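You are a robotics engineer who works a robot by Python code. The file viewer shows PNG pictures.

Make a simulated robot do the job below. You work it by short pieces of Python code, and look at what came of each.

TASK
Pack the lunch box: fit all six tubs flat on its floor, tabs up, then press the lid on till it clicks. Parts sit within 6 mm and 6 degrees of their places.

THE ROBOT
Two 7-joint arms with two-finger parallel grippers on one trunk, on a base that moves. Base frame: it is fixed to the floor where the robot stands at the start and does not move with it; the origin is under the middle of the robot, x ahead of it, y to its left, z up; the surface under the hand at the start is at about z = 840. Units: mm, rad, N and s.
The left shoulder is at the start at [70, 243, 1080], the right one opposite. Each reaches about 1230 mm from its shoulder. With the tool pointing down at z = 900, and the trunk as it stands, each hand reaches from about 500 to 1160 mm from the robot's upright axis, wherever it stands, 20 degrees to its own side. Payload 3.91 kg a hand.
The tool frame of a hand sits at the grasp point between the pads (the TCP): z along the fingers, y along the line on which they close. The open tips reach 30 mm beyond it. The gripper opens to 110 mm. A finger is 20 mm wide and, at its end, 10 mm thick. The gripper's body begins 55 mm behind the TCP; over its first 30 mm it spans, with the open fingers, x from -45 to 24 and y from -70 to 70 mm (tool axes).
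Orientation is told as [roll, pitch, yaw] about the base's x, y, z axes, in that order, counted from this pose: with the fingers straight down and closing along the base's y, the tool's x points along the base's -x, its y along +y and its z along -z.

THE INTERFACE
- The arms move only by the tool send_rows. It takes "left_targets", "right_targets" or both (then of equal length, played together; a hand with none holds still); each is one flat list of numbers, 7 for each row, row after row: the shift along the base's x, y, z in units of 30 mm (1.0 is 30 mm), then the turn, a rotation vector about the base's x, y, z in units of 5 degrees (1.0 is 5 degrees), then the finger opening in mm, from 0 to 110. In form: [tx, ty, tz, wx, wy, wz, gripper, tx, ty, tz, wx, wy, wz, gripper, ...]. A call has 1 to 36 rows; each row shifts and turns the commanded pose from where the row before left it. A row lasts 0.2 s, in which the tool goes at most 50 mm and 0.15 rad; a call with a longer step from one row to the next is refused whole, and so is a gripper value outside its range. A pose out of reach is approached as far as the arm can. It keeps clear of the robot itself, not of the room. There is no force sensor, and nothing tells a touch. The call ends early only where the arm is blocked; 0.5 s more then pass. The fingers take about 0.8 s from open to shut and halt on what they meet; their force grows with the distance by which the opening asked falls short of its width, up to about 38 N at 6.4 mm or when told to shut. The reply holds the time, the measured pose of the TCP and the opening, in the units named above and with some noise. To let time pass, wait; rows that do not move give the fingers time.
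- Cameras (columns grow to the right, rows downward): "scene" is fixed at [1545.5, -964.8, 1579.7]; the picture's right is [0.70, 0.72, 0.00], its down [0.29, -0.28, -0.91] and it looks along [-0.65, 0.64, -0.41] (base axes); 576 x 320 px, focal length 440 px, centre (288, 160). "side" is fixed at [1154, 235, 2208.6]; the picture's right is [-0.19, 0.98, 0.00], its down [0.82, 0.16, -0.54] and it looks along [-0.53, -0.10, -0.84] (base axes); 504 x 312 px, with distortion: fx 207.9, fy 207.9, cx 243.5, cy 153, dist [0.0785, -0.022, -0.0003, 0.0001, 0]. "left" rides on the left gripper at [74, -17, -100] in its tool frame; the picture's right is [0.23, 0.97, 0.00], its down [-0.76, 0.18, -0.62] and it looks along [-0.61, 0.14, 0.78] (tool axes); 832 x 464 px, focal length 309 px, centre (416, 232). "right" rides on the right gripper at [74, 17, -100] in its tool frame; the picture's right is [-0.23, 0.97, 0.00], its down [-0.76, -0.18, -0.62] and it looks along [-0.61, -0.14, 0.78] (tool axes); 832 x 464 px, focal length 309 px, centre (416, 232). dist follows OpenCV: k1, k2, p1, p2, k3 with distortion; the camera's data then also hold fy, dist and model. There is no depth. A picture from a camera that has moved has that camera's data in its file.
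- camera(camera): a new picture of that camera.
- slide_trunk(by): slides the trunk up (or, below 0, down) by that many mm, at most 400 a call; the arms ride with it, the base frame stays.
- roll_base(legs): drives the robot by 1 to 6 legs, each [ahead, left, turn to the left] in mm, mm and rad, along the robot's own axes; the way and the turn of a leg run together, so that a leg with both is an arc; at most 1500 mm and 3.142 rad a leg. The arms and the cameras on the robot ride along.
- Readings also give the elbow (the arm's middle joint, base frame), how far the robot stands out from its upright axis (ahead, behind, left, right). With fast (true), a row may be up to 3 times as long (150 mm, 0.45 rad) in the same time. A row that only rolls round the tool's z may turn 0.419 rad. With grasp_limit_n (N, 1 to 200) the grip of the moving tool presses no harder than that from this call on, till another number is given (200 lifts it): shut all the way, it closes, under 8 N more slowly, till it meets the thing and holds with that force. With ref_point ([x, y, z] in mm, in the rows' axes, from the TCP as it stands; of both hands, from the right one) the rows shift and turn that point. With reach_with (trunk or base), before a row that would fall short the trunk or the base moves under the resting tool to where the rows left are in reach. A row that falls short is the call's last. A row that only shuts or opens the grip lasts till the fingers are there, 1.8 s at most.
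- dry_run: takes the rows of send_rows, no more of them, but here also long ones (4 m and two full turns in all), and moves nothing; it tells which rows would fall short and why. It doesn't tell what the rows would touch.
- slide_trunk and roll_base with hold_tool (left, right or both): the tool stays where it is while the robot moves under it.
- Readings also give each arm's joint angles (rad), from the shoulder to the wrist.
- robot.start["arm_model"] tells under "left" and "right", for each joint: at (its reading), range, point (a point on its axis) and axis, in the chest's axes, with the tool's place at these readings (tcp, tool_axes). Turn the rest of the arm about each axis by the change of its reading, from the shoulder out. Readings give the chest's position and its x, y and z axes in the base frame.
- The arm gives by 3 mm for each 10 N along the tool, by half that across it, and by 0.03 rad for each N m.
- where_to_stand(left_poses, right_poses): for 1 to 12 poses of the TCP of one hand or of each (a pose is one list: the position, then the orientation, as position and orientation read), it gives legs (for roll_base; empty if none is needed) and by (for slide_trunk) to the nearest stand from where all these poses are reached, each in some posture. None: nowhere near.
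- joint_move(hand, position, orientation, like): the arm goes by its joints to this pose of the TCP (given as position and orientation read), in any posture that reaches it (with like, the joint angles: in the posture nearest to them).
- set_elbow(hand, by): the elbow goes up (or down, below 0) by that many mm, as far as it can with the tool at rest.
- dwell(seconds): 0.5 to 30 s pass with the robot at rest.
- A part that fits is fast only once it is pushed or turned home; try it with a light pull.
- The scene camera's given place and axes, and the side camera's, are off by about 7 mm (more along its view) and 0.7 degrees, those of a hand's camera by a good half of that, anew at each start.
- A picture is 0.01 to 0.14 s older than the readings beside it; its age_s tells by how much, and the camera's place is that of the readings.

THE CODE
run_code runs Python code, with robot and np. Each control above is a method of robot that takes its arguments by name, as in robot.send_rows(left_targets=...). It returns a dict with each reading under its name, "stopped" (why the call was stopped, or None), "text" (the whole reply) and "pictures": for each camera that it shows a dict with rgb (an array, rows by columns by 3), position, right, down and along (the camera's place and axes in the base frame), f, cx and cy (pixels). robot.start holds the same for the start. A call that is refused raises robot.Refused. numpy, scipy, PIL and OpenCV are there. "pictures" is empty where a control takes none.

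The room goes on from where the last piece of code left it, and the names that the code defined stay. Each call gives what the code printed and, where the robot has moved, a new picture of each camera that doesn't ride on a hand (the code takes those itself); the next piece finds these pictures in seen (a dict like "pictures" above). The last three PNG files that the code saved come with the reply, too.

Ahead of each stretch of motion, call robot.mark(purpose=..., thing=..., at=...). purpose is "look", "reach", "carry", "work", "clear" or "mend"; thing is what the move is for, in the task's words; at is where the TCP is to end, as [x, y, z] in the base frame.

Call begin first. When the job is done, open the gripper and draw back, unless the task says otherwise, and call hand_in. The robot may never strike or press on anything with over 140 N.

Request:
begin()

```text
The code runs in /workdir/runs/start0.
time_s: 0.0
left_position: [765.6, 409.8, 1095.3]
left_orientation: [0.0, 0.001, 0.001]
left_finger_gap: 110.0
left_joint angles: [1.506, 0.995, -1.068, 1.721, 1.597, -2.012, 0.723]
left_elbow: [391.3, 678.0, 1077.6]
right_position: [715.5, -187.0, 1178.2]
right_orientation: [-0.002, 0.001, -0.001]
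right_finger_gap: 110.0
right_joint angles: [1.712, 0.738, -1.175, 1.813, -1.342, 2.012, -1.995]
right_elbow: [486.3, -581.0, 1152.4]
trunk travel left (down, up): [-525.0, 415.0]
robot x, y, heading: [1.6, 2.3, -0.001]
stands out: [833.0, 270.0, 775.0, 674.0]
chest position: [10.3, 1.0, 1079.5]
chest axes: [[1.0, 0.0, -0.0097], [0.0, 1.0, -0.0012], [0.0097, 0.0012, 1.0]]
at 0 s; pictures: scene, side
```

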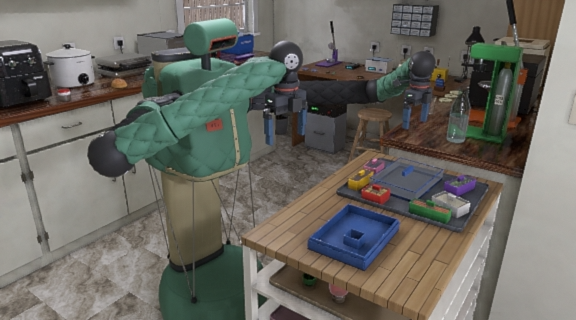

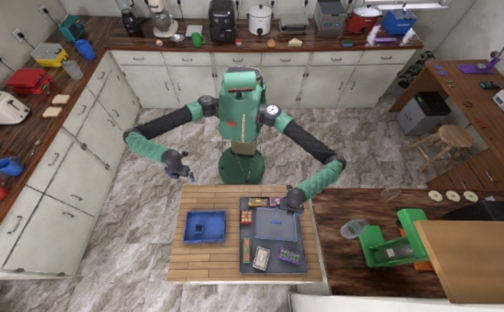

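```python
from PIL import Image
import cv2, json
print(robot.start.keys())
print(robot.start['arm_model'])
pics={}
for c in ['scene','side','left','right']:
    r=robot.camera(camera=c)
    p=r['pictures'][c]
    pics[c]=p
    print(c,{k:v for k,v in p.items() if k!='rgb'})
Image.fromarray(pics['left']['rgb']).resize((1664,928),Image.LANCZOS).save('left0.png')
Image.fromarray(pics['right']['rgb']).resize((1664,928),Image.LANCZOS).save('right0.png')
Image.fromarray(pics['scene']['rgb'][140:290,290:510]).resize((1540,1050),Image.LANCZOS).save('scene0.png')
print(r['text'])
```

```text
dict_keys(['stopped', 'text', 'time_s', 'left_position', 'left_orientation', 'left_finger_gap', 'left_joint angles', 'left_elbow', 'right_position', 'right_orientation', 'right_finger_gap', 'right_joint angles', 'right_elbow', 'trunk travel left (down, up)', 'robot x, y, heading', 'stands out', 'chest position', 'chest axes', 'pictures', 'arm_model'])
{'left': {'at': [1.50552, 0.99449, -1.06797, 1.72089, 1.5968, -2.01306, 0.72222], 'range': [[-1.15192, 2.96706], [-0.40143, 2.56563], [-2.56563, 2.56563], [0.03491, 2.51327], [-2.86234, 2.86234], [-2.00713, 2.00713], [-3.00197, 3.00197]], 'point': [[59.5, 154.5, 1.5], [59.5, 241.2, 1.6], [147.8, 377.2, -3.1], [382.0, 676.9, 2.1], [513.3, 609.5, 73.7], [740.8, 406.5, 222.8], [741.8, 406.6, 167.8]], 'axis': [[0.0, -1.0, -0.0012], [0.0556, -0.0012, 0.9985], [-0.5441, -0.8385, 0.0292], [0.3548, -0.2615, -0.8976], [-0.6704, 0.598, -0.4392], [-0.6607, -0.7506, -0.0135], [-0.0182, -0.0019, 0.9998]], 'slides': [False, False, False, False, False, False, False], 'tcp': [744.3, 406.8, 32.8], 'tool_axes': [[-0.9998, -0.0004, -0.0182], [-0.0004, 1.0, 0.0019], [0.0182, 0.0019, -0.9998]]}, 'right': {'at': [1.7113, 0.73845, -1.17496, 1.81252, -1.34181, 2.01219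, -1.99543], 'range': [[-1.15192, 2.96706], [-0.40143, 2.56563], [-2.56563, 2.56563], [0.03491, 2.51327], [-2.86234, 2.86234], [-2.00713, 2.00713], [-3.00197, 3.00197]], 'point': [[59.5, -157.2, 1.1], [59.5, -243.8, 1.0], [178.1, -353.1, 18.9], [475.6, -582.6, 78.1], [565.2, -469.3, 155.7], [689.1, -189.9, 303.4], [690.1, -189.8, 248.4]], 'axis': [[0.0, -1.0, -0.0012], [0.1497, 0.0012, -0.9887], [0.7312, -0.6732, 0.1099], [-0.3947, -0.2862, 0.8731], [0.3651, 0.8232, 0.4349], [-0.9108, 0.4126, -0.0164], [0.0185, 0.001, -0.9998]], 'slides': [False, False, False, False, False, False, False], 'tcp': [692.6, -189.7, 113.4], 'tool_axes': [[-0.9998, 0.0006, -0.0185], [0.0006, 1.0, 0.001], [0.0185, 0.001, -0.9998]]}}
scene {'position': array([1545.5, -964.8, 1579.7]), 'right': array([0.6976, 0.7165, 0.    ]), 'down': array([ 0.2913, -0.2836, -0.9136]), 'along': array([-0.6546,  0.6373, -0.4066]), 'f': 439.6, 'cx': 288.0, 'cy': 160.0, 'age_s': 0.05}
side {'position': array([1154. ,  235. , 2208.6]), 'right': array([-0.1905,  0.9817,  0.    ]), 'down': array([ 0.8235,  0.1598, -0.5443]), 'along': array([-0.5343, -0.1037, -0.8389]), 'f': 207.9, 'cx': 243.5, 'cy': 153.0, 'fy': 207.9, 'dist': array([ 0.0785, -0.022 , -0.0003,  0.0001,  0.    ]), 'model': 'radial', 'age_s': 0.026}
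left {'position': array([ 693.4,  393. , 1196.5]), 'right': array([-2.280e-01,  9.737e-01,  5.000e-04]), 'down': array([0.7628, 0.1783, 0.6217]), 'along': array([ 0.6052,  0.1421, -0.7833]), 'f': 309.0, 'cx': 416.0, 'cy': 232.0, 'age_s': 0.046}
right {'position': array([ 642.3, -168.2, 1280.3]), 'right': array([ 2.256e-01,  9.742e-01, -8.000e-04]), 'down': array([ 0.7622, -0.176 ,  0.623 ]), 'along': array([ 0.6069, -0.1412, -0.7822]), 'f': 309.0, 'cx': 416.0, 'cy': 232.0, 'age_s': 0.039}
taken
at 0 s; pictures: left0.png, right0.png, scene0.png
```

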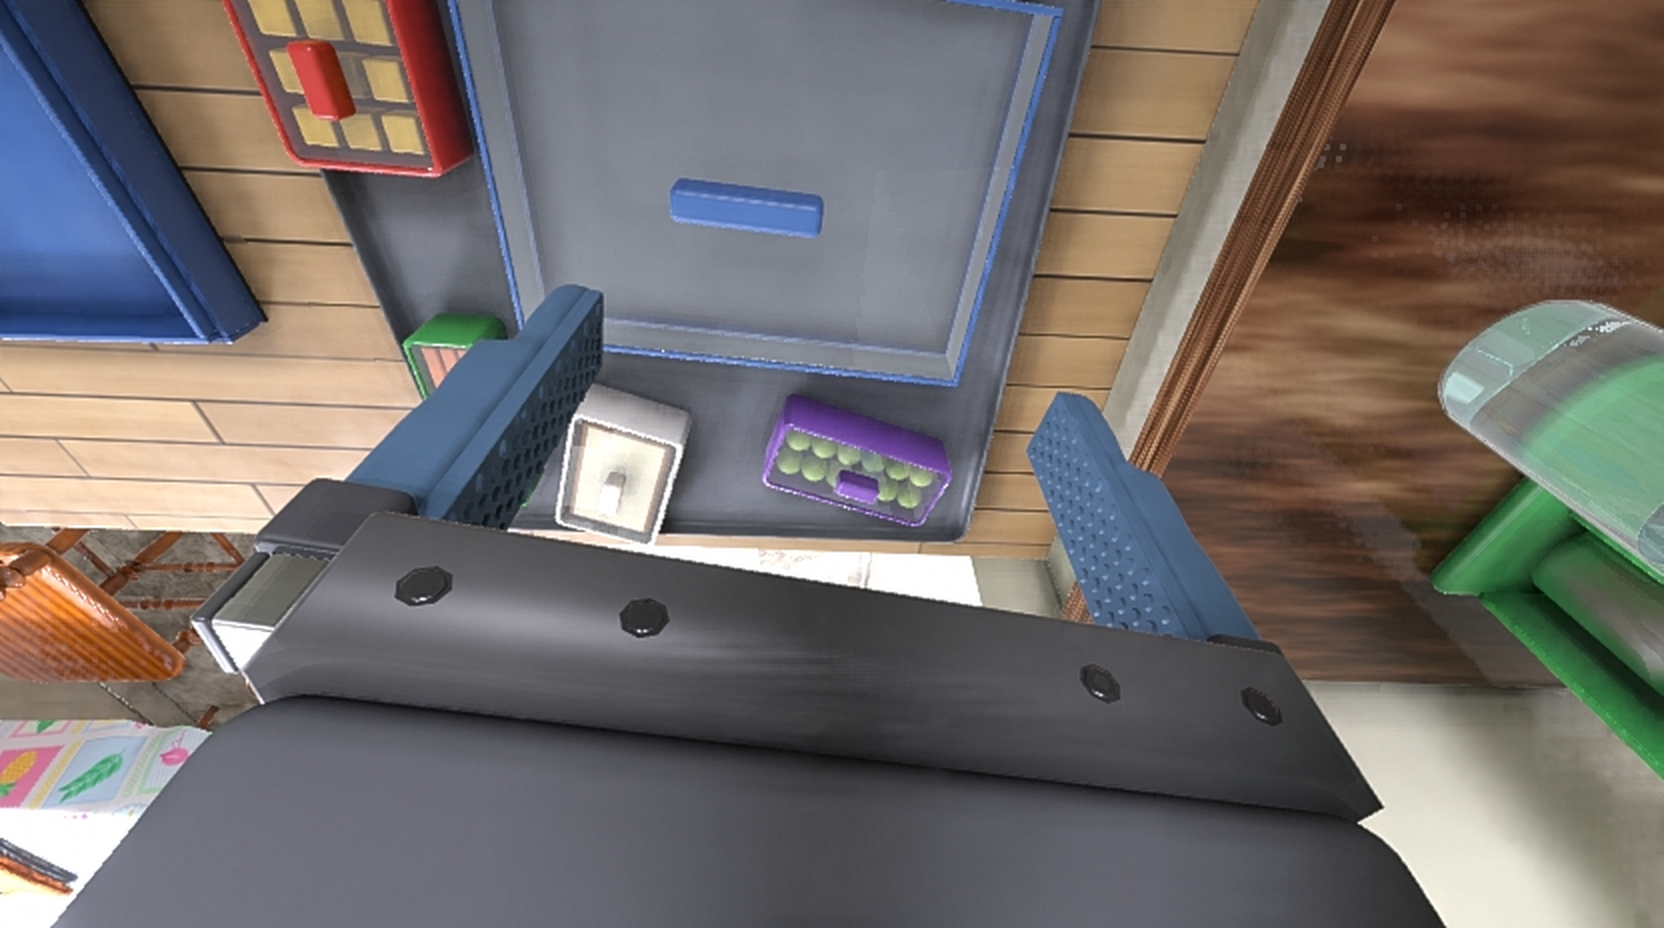

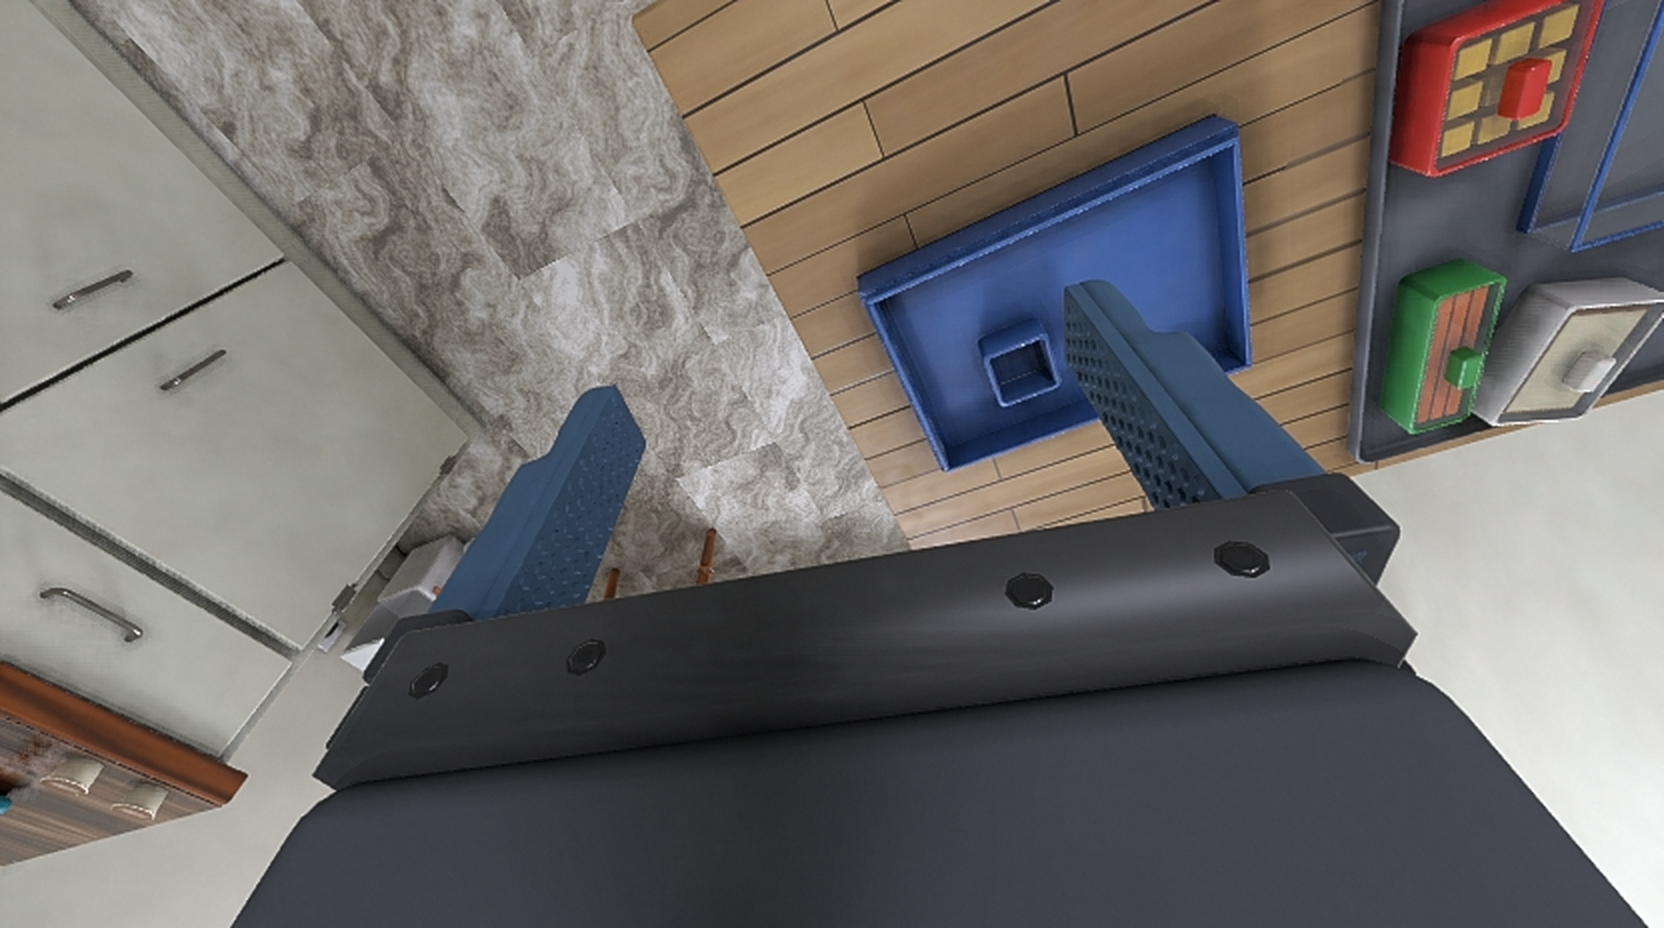

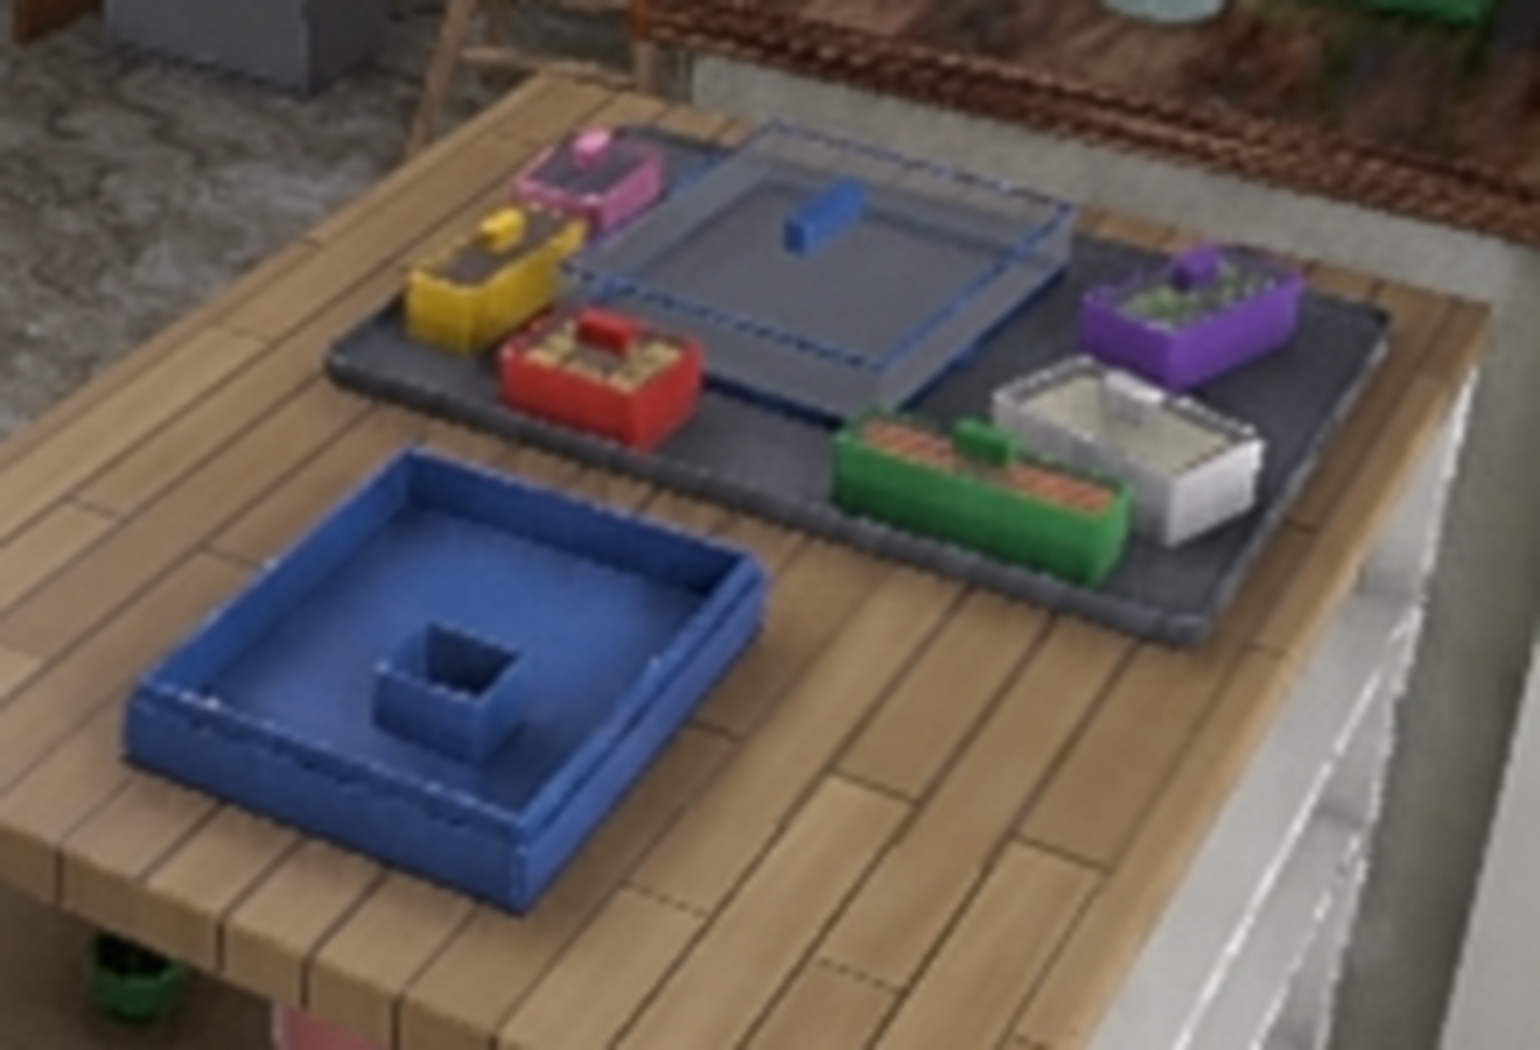

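```python
from scipy.spatial.transform import Rotation as Rot
from PIL import ImageDraw
def proj(p,P):
    P=np.asarray(P,float)
    d=P-p['position']
    x=d@p['right']; y=d@p['down']; z=d@p['along']
    x=x/z; y=y/z
    if 'dist' in p and p['dist'] is not None:
        k1,k2,p1,p2,k3=p['dist']
        r2=x*x+y*y
        s=1+k1*r2+k2*r2*r2+k3*r2**3
        x,y=x*s+2*p1*x*y+p2*(r2+2*x*x), y*s+p1*(r2+2*y*y)+2*p2*x*y
    return np.stack([p['cx']+p['f']*x,p['cy']+p.get('fy',p['f'])*y],-1)
def ray(p,uv):
    x=(uv[0]-p['cx'])/p['f']; y=(uv[1]-p['cy'])/p.get('fy',p['f'])
    if 'dist' in p:
        o=cv2.undistortPoints(np.array([[[x,y]]],float),np.eye(3),np.array(p['dist'],float))
        x,y=o[0,0]
    d=p['right']*x+p['down']*y+p['along']
    return d/np.linalg.norm(d)
def hit(p,uv,z):
    d=ray(p,uv); t=(z-p['position'][2])/d[2]
    return p['position']+t*d
def tri(obs):
    A=np.zeros((3,3));b=np.zeros(3)
    for p,uv in obs:
        d=ray(p,uv);M=np.eye(3)-np.outer(d,d);A+=M;b+=M@p['position']
    X=np.linalg.solve(A,b)
    return X,[np.round(proj(p,X)-uv,2) for p,uv in obs]
def shot(c,n=5):
    acc=None
    for i in range(n):
        p=robot.camera(camera=c)['pictures'][c]
        if acc is None:
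            acc=dict(p); acc['rgb']=p['rgb'].astype(float)
            for k in ['position','right','down','along']: acc[k]=np.array(p[k],float)
        else:
            acc['rgb']+=p['rgb']
            for k in ['position','right','down','along']: acc[k]=acc[k]+p[k]
    for k in ['rgb','position','right','down','along']: acc[k]=acc[k]/n
    acc['rgb']=np.clip(acc['rgb']+.5,0,255).astype(np.uint8)
    return acc
# top view: columns = +y , rows = +x  (as the side camera sees)
def ortho(p,z,xr,yr,s=3,grid=20,fn=None,gamma=1.0):
    xs=np.arange(xr[0],xr[1],1/s)+.5/s; ys=np.arange(yr[0],yr[1],1/s)+.5/s
    X,Y=np.meshgrid(xs,ys,indexing='ij')
    uv=proj(p,np.stack([X,Y,np.full_like(X,z)],-1)).astype(np.float32)-0.5
    im=cv2.remap(p['rgb'],uv[...,0],uv[...,1],cv2.INTER_CUBIC)
    if gamma!=1: im=(255*(im/255.)**gamma).astype(np.uint8)
    I=Image.fromarray(im); D=ImageDraw.Draw(I,'RGBA')
    if grid:
        for x in range(int(np.ceil(xr[0]/grid))*grid,int(xr[1]),grid):
            D.line([(0,(x-xr[0])*s),(I.size[0],(x-xr[0])*s)],fill=(255,255,255,50)); D.text((2,(x-xr[0])*s),str(x),fill=(255,255,0,255))
        for y in range(int(np.ceil(yr[0]/grid))*grid,int(yr[1]),grid):
            D.line([((y-yr[0])*s,0),((y-yr[0])*s,I.size[1])],fill=(255,255,255,50)); D.text(((y-yr[0])*s+2,2),str(y),fill=(255,255,0,255))
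    if fn: I.save(fn)
    return I
P0={c:shot(c,8) for c in ['scene','side','left','right']}
ortho(P0['side'],880,(520,1100),(-200,540),2,50,'o_side.png')
ortho(P0['left'],880,(520,1100),(-200,540),2,50,'o_left.png')
ortho(P0['right'],880,(520,1100),(-200,540),2,50,'o_right.png')
```

```text
at 0 s; pictures: o_side.png, o_left.png, o_right.png
```

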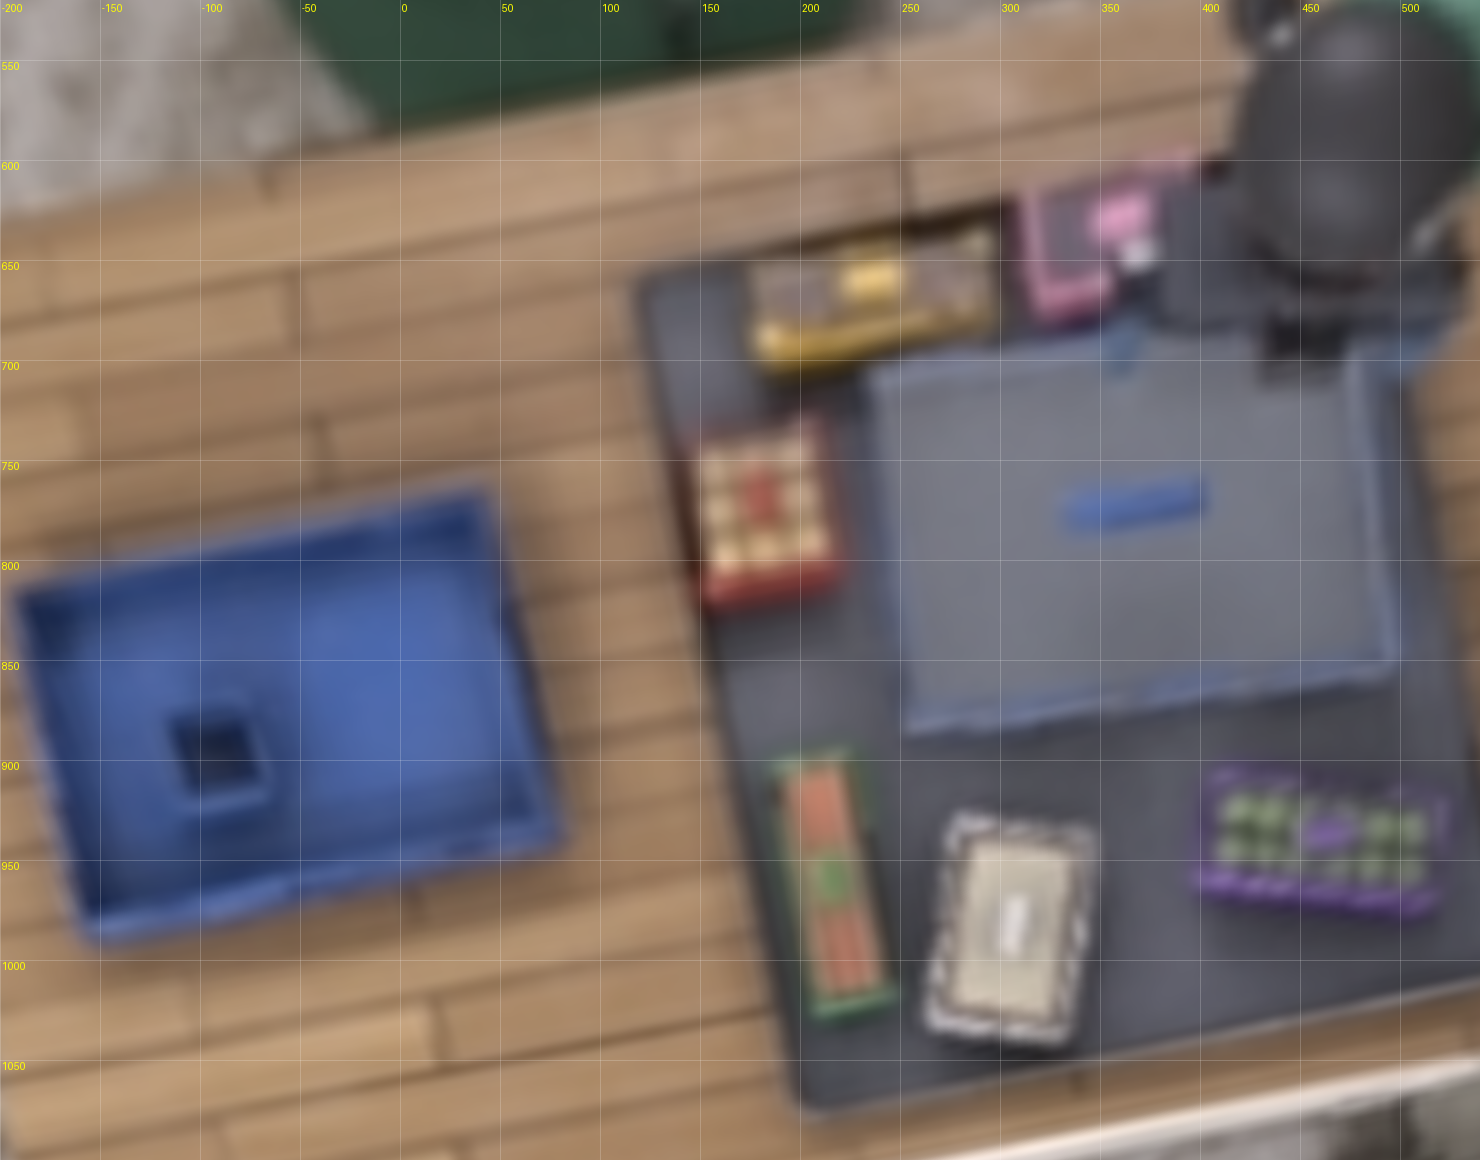

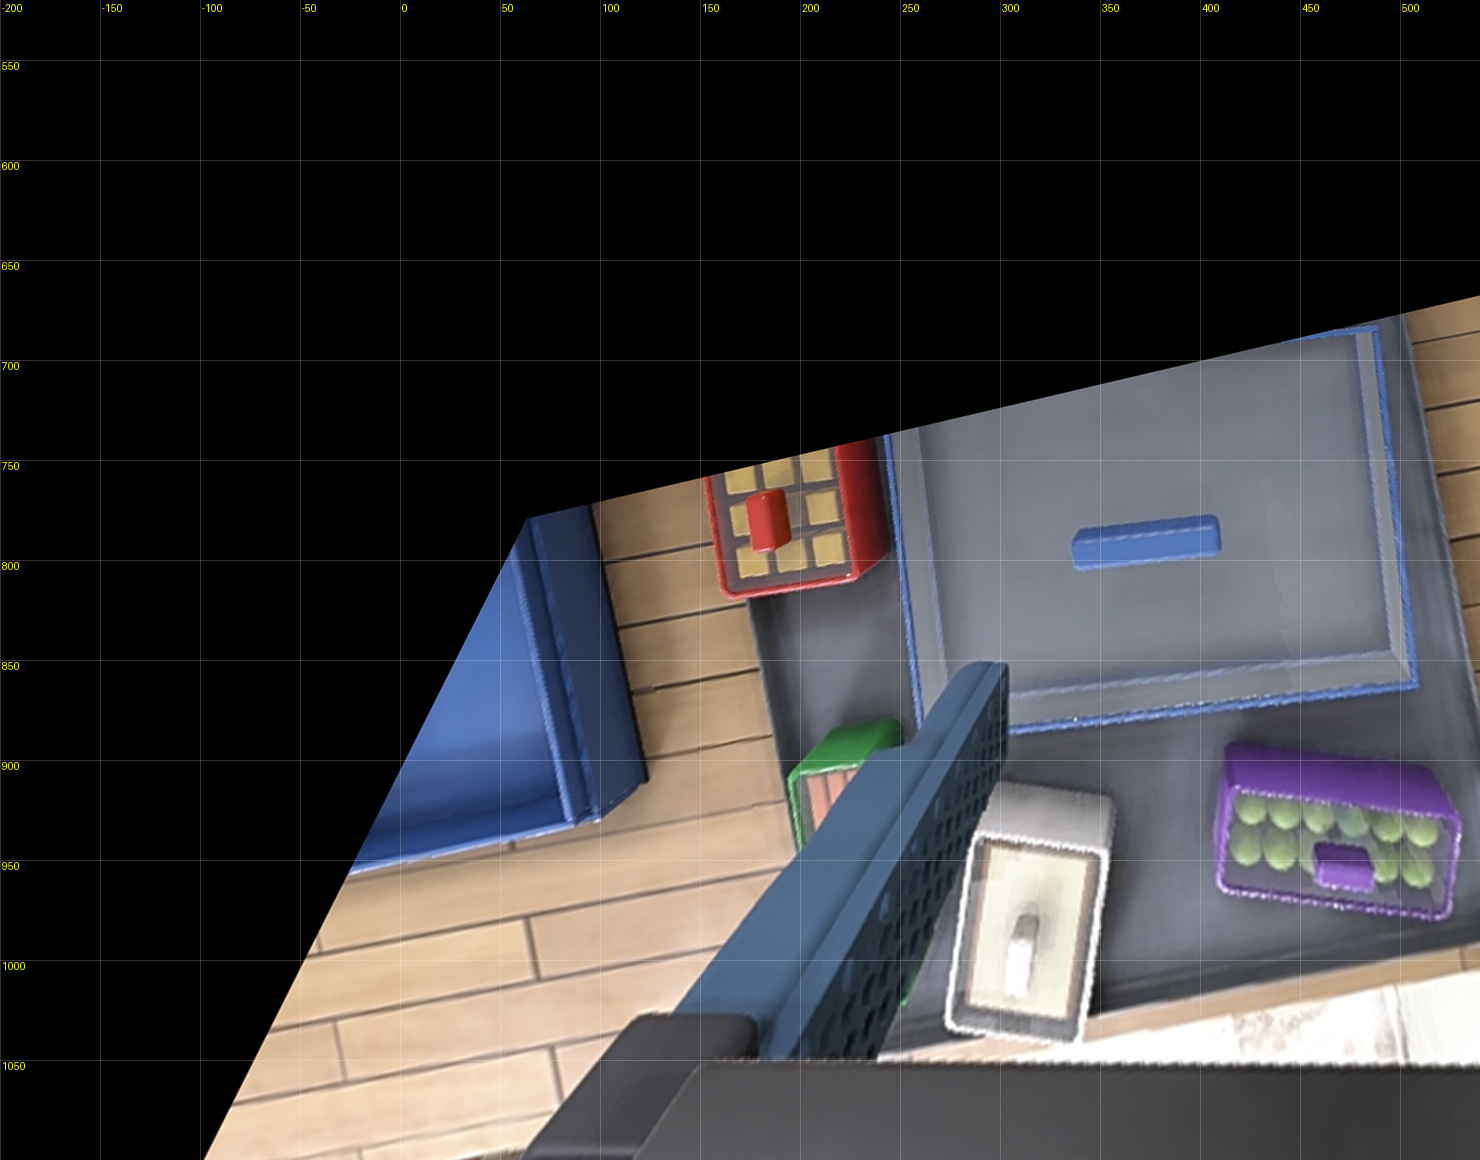

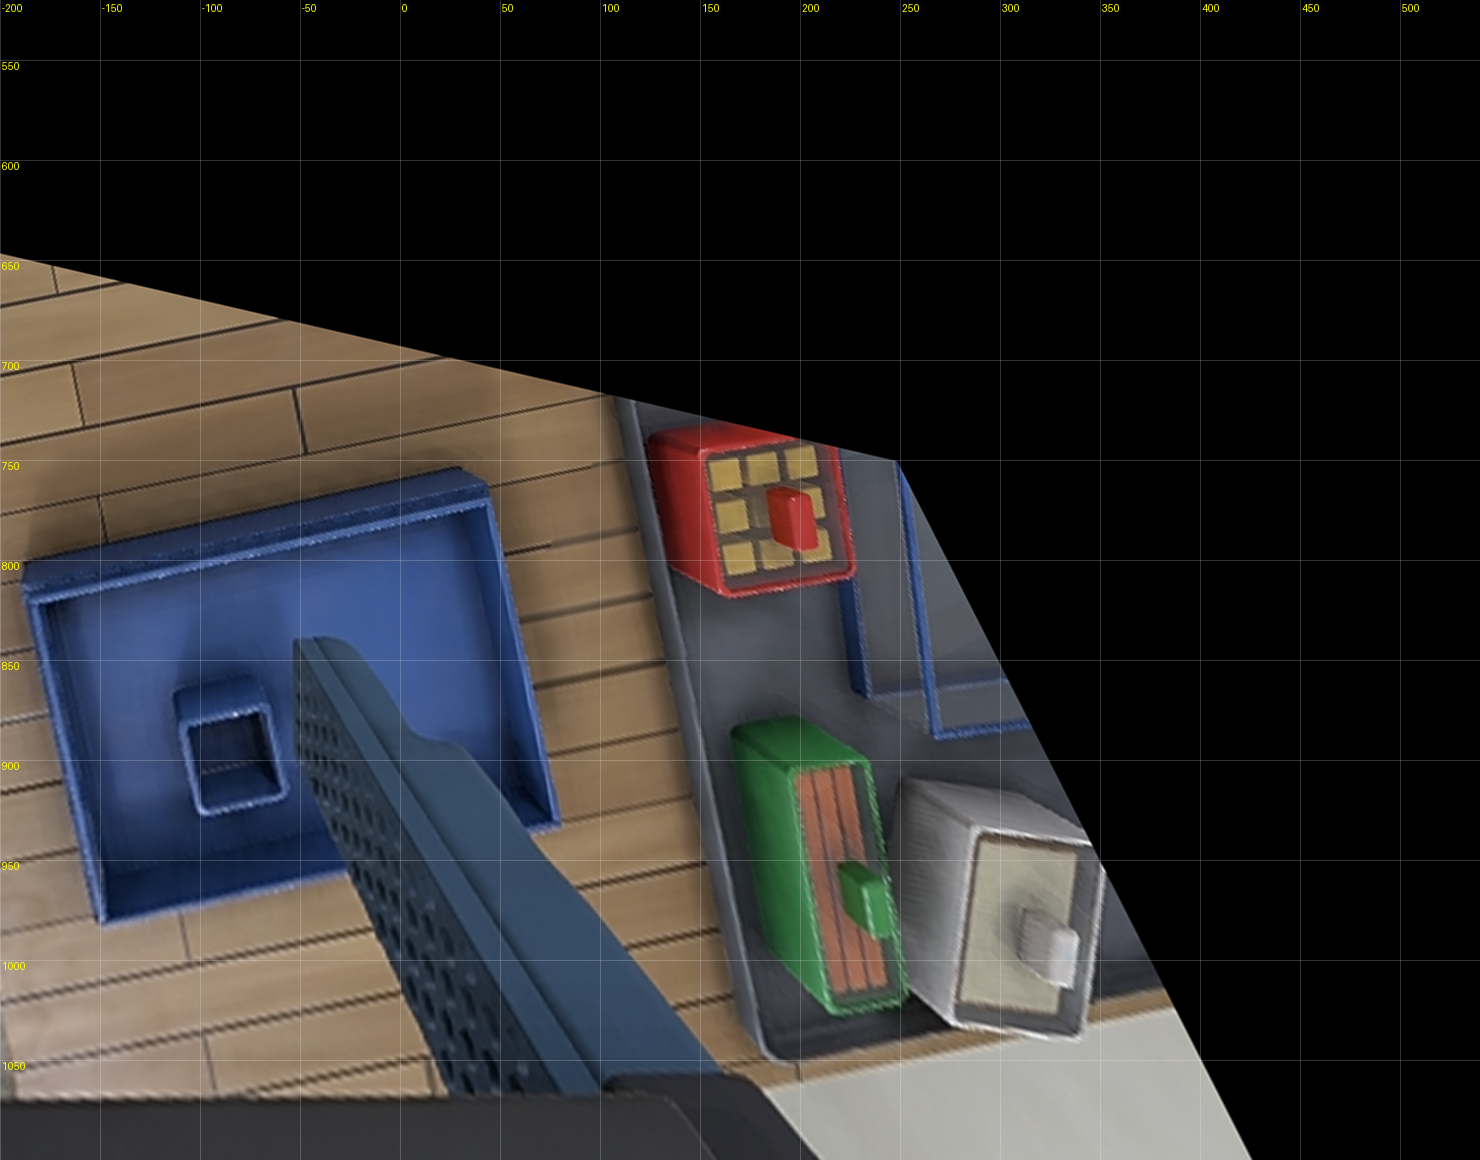

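```python
def crop(p,u0,u1,v0,v1,s,fn,gamma=1.0,step=10):
    im=p['rgb'][v0:v1,u0:u1]
    if gamma!=1: im=(255*(im/255.)**gamma).astype(np.uint8)
    I=Image.fromarray(im).resize(((u1-u0)*s,(v1-v0)*s),Image.BICUBIC)
    D=ImageDraw.Draw(I,'RGBA')
    for u in range(int(np.ceil(u0/step))*step,u1,step):
        D.line([((u-u0)*s,0),((u-u0)*s,8)],fill=(255,255,0,255)); D.text(((u-u0)*s+2,8),str(u),fill=(255,255,0,255))
    for v in range(int(np.ceil(v0/step))*step,v1,step):
        D.line([(0,(v-v0)*s),(8,(v-v0)*s)],fill=(255,255,0,255)); D.text((10,(v-v0)*s-4),str(v),fill=(255,255,0,255))
    if fn: I.save(fn)
    return I
crop(P0['right'],420,640,50,245,6,'a.png',0.7)
crop(P0['scene'],300,410,195,275,12,'b.png',0.7)
crop(P0['scene'],335,495,150,230,10,'c.png',0.8)
```

```text
at 0 s; pictures: a.png, b.png, c.png
```

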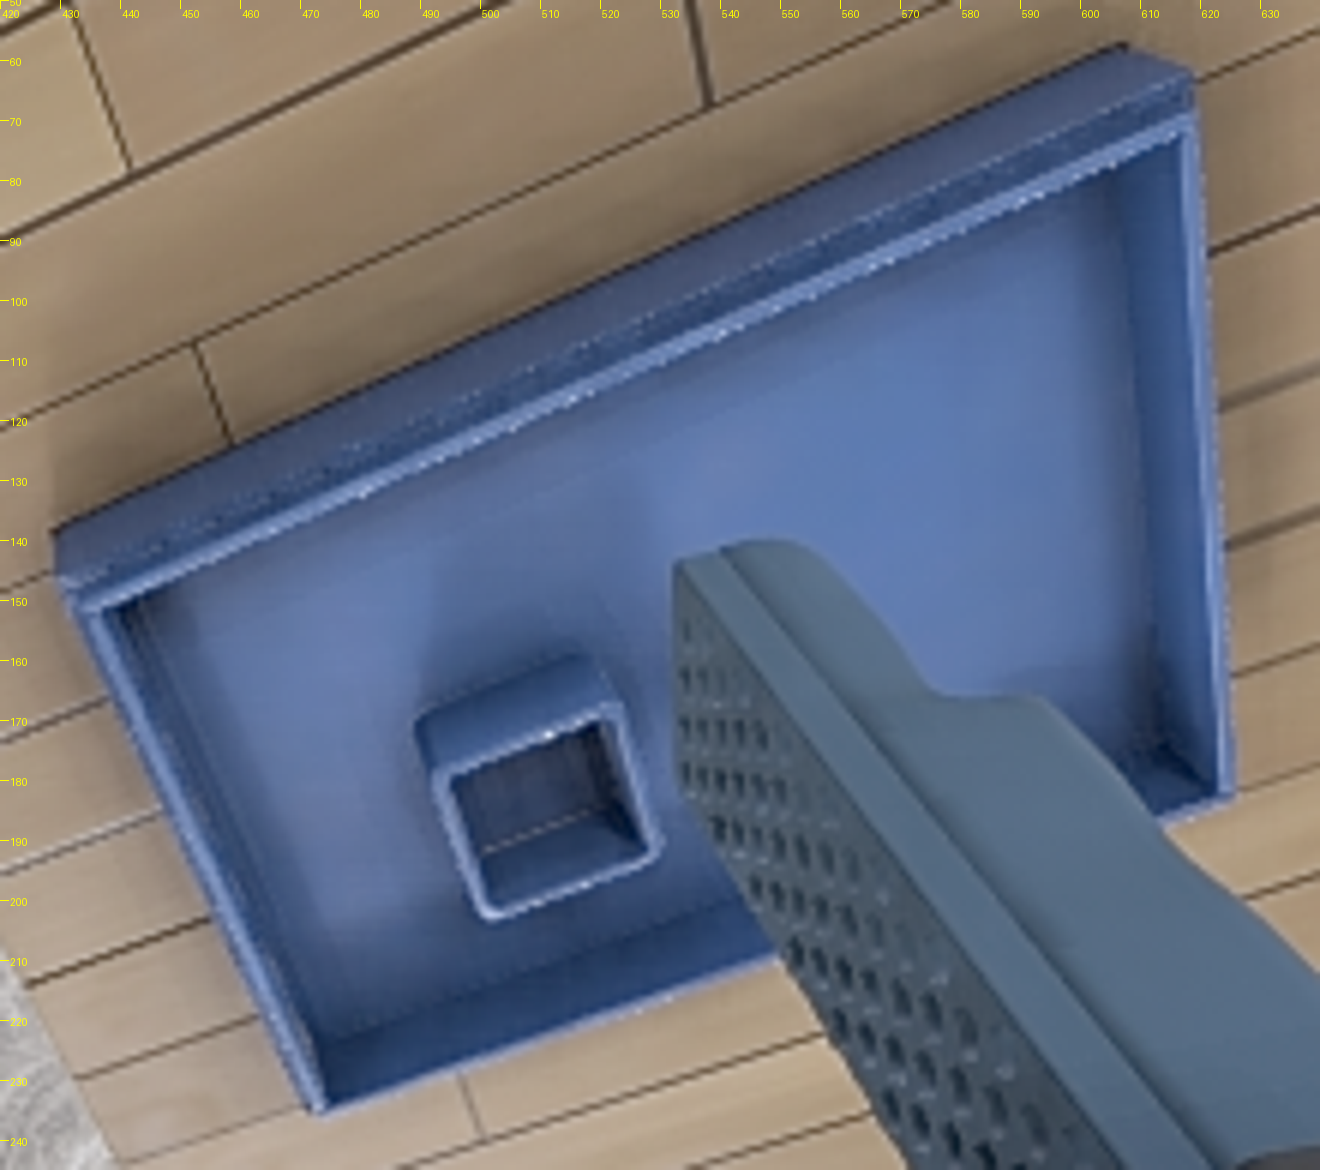

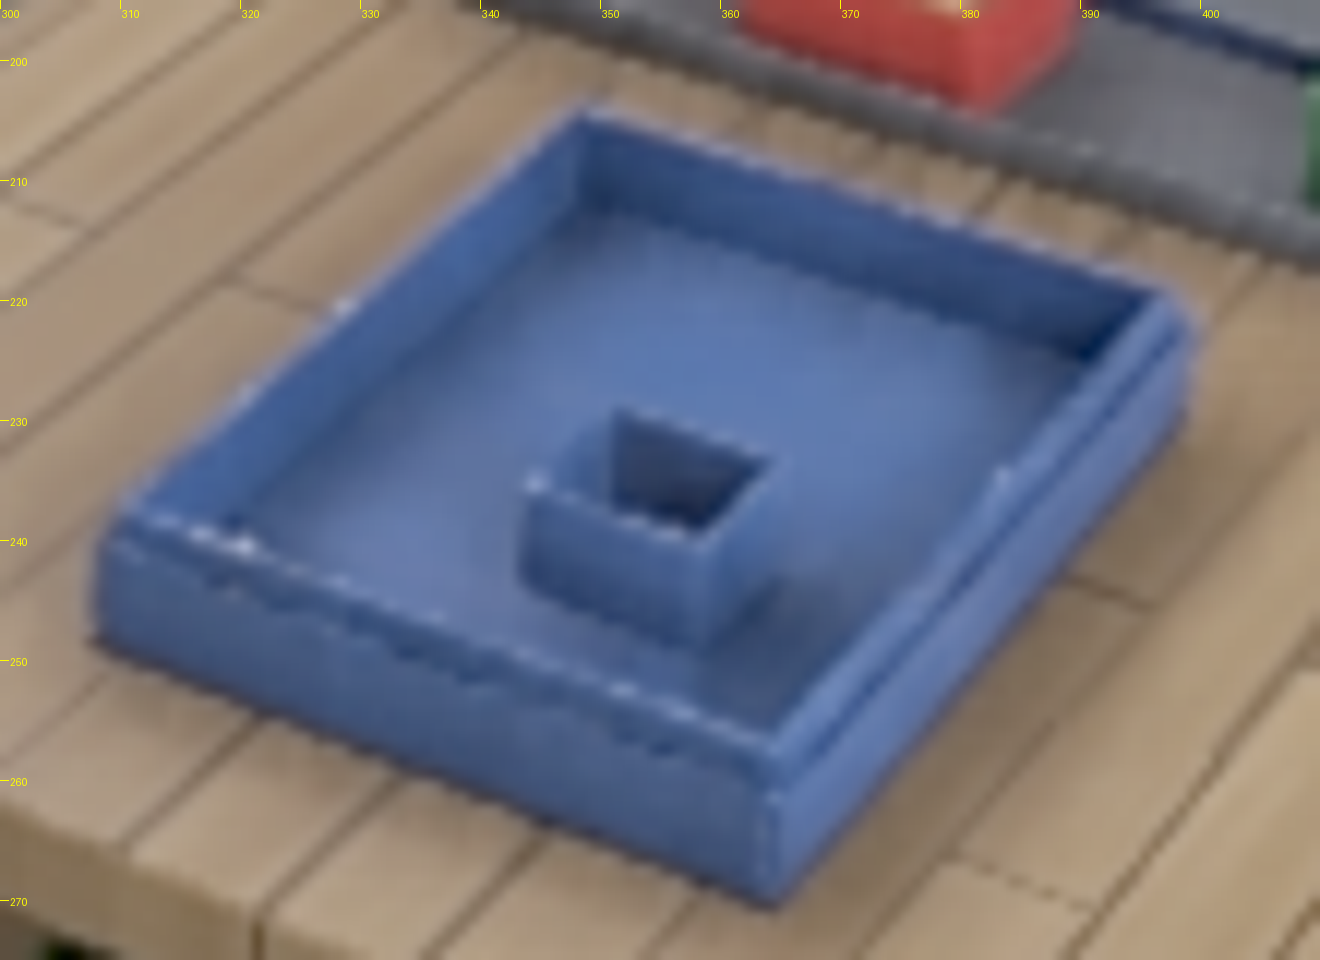

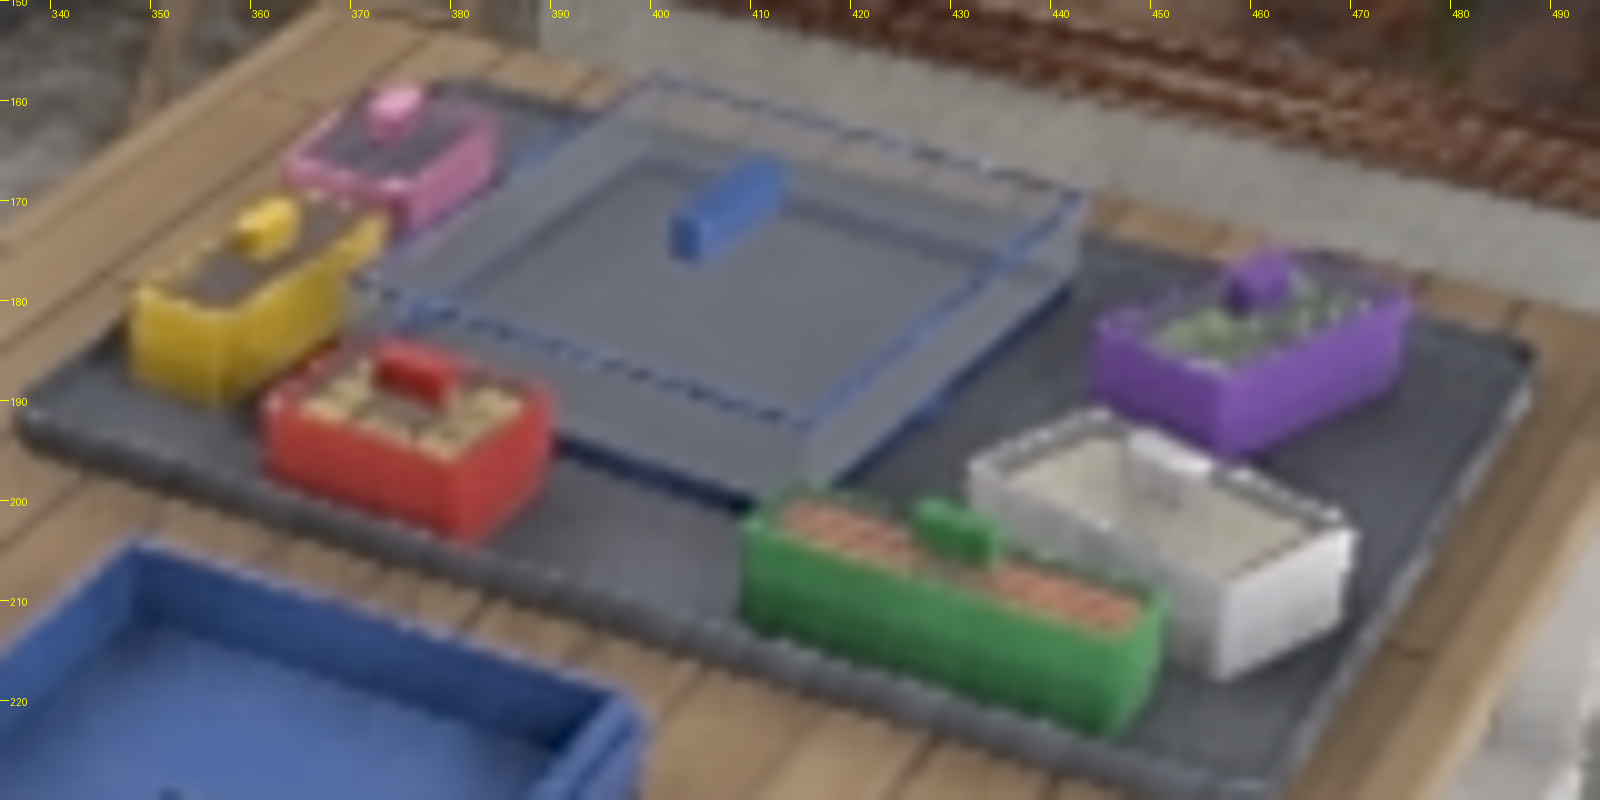

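```python
R_,S_,L_=P0['right'],P0['scene'],P0['left']
rim_r=[(435.5,151),(618.3,70.8),(624,182.5),(473.3,234.5)]
rim_s=[(311,237.7),(348.7,203.8),(397,219.3),(364.2,257.5)]
for a,b in zip(rim_r,rim_s): print(tri([(R_,np.array(a)),(S_,np.array(b))]))
print('bottom',tri([(R_,np.array((428.7,138.8))),(S_,np.array((307.5,248.5)))]))
for z in [870,875,878]:
    Q=np.array([hit(R_,a,z) for a in rim_r]); print(z,Q.round(1).tolist(),[np.linalg.norm(Q[i]-Q[(i+1)%4]).round(1) for i in range(4)])
ortho(S_,880,(560,1080),(100,560),3,20,'a.png')
crop(L_,95,280,0,100,8,'b.png')
crop(R_,680,832,0,230,6,'c.png')
```

```text
(array([ 830.16922233, -180.64051407,  863.64748077]), [array([1.91, 1.11]), array([-1.06,  0.3 ])])
(array([779.28869511,  57.52079196, 859.08203255]), [array([1.52, 0.73]), array([-0.51,  0.35])])
(array([945.02085088,  89.81548463, 860.46762451]), [array([-0.14, -0.02]), array([ 0.04, -0.02])])
(array([ 994.374658  , -146.54176396,  864.22780048]), [array([0.84, 0.57]), array([-0.58,  0.32])])
bottom (array([ 824.650586  , -188.34585048,  827.61587282]), [array([1.75, 1.02]), array([-1.03,  0.26])])
870 [[825.1, -182.8, 870.0], [774.5, 49.7, 870.0], [938.3, 84.1, 870.0], [988.0, -148.1, 870.0]] [np.float64(238.0), np.float64(167.3), np.float64(237.5), np.float64(166.5)]
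875 [[822.9, -182.6, 875.0], [772.9, 47.1, 875.0], [934.7, 81.1, 875.0], [983.8, -148.4, 875.0]] [np.float64(235.1), np.float64(165.3), np.float64(234.6), np.float64(164.5)]
878 [[821.6, -182.5, 878.0], [771.9, 45.5, 878.0], [932.5, 79.2, 878.0], [981.2, -148.5, 878.0]] [np.float64(233.3), np.float64(164.1), np.float64(232.9), np.float64(163.3)]
at 0 s; pictures: a.png, b.png, c.png
```

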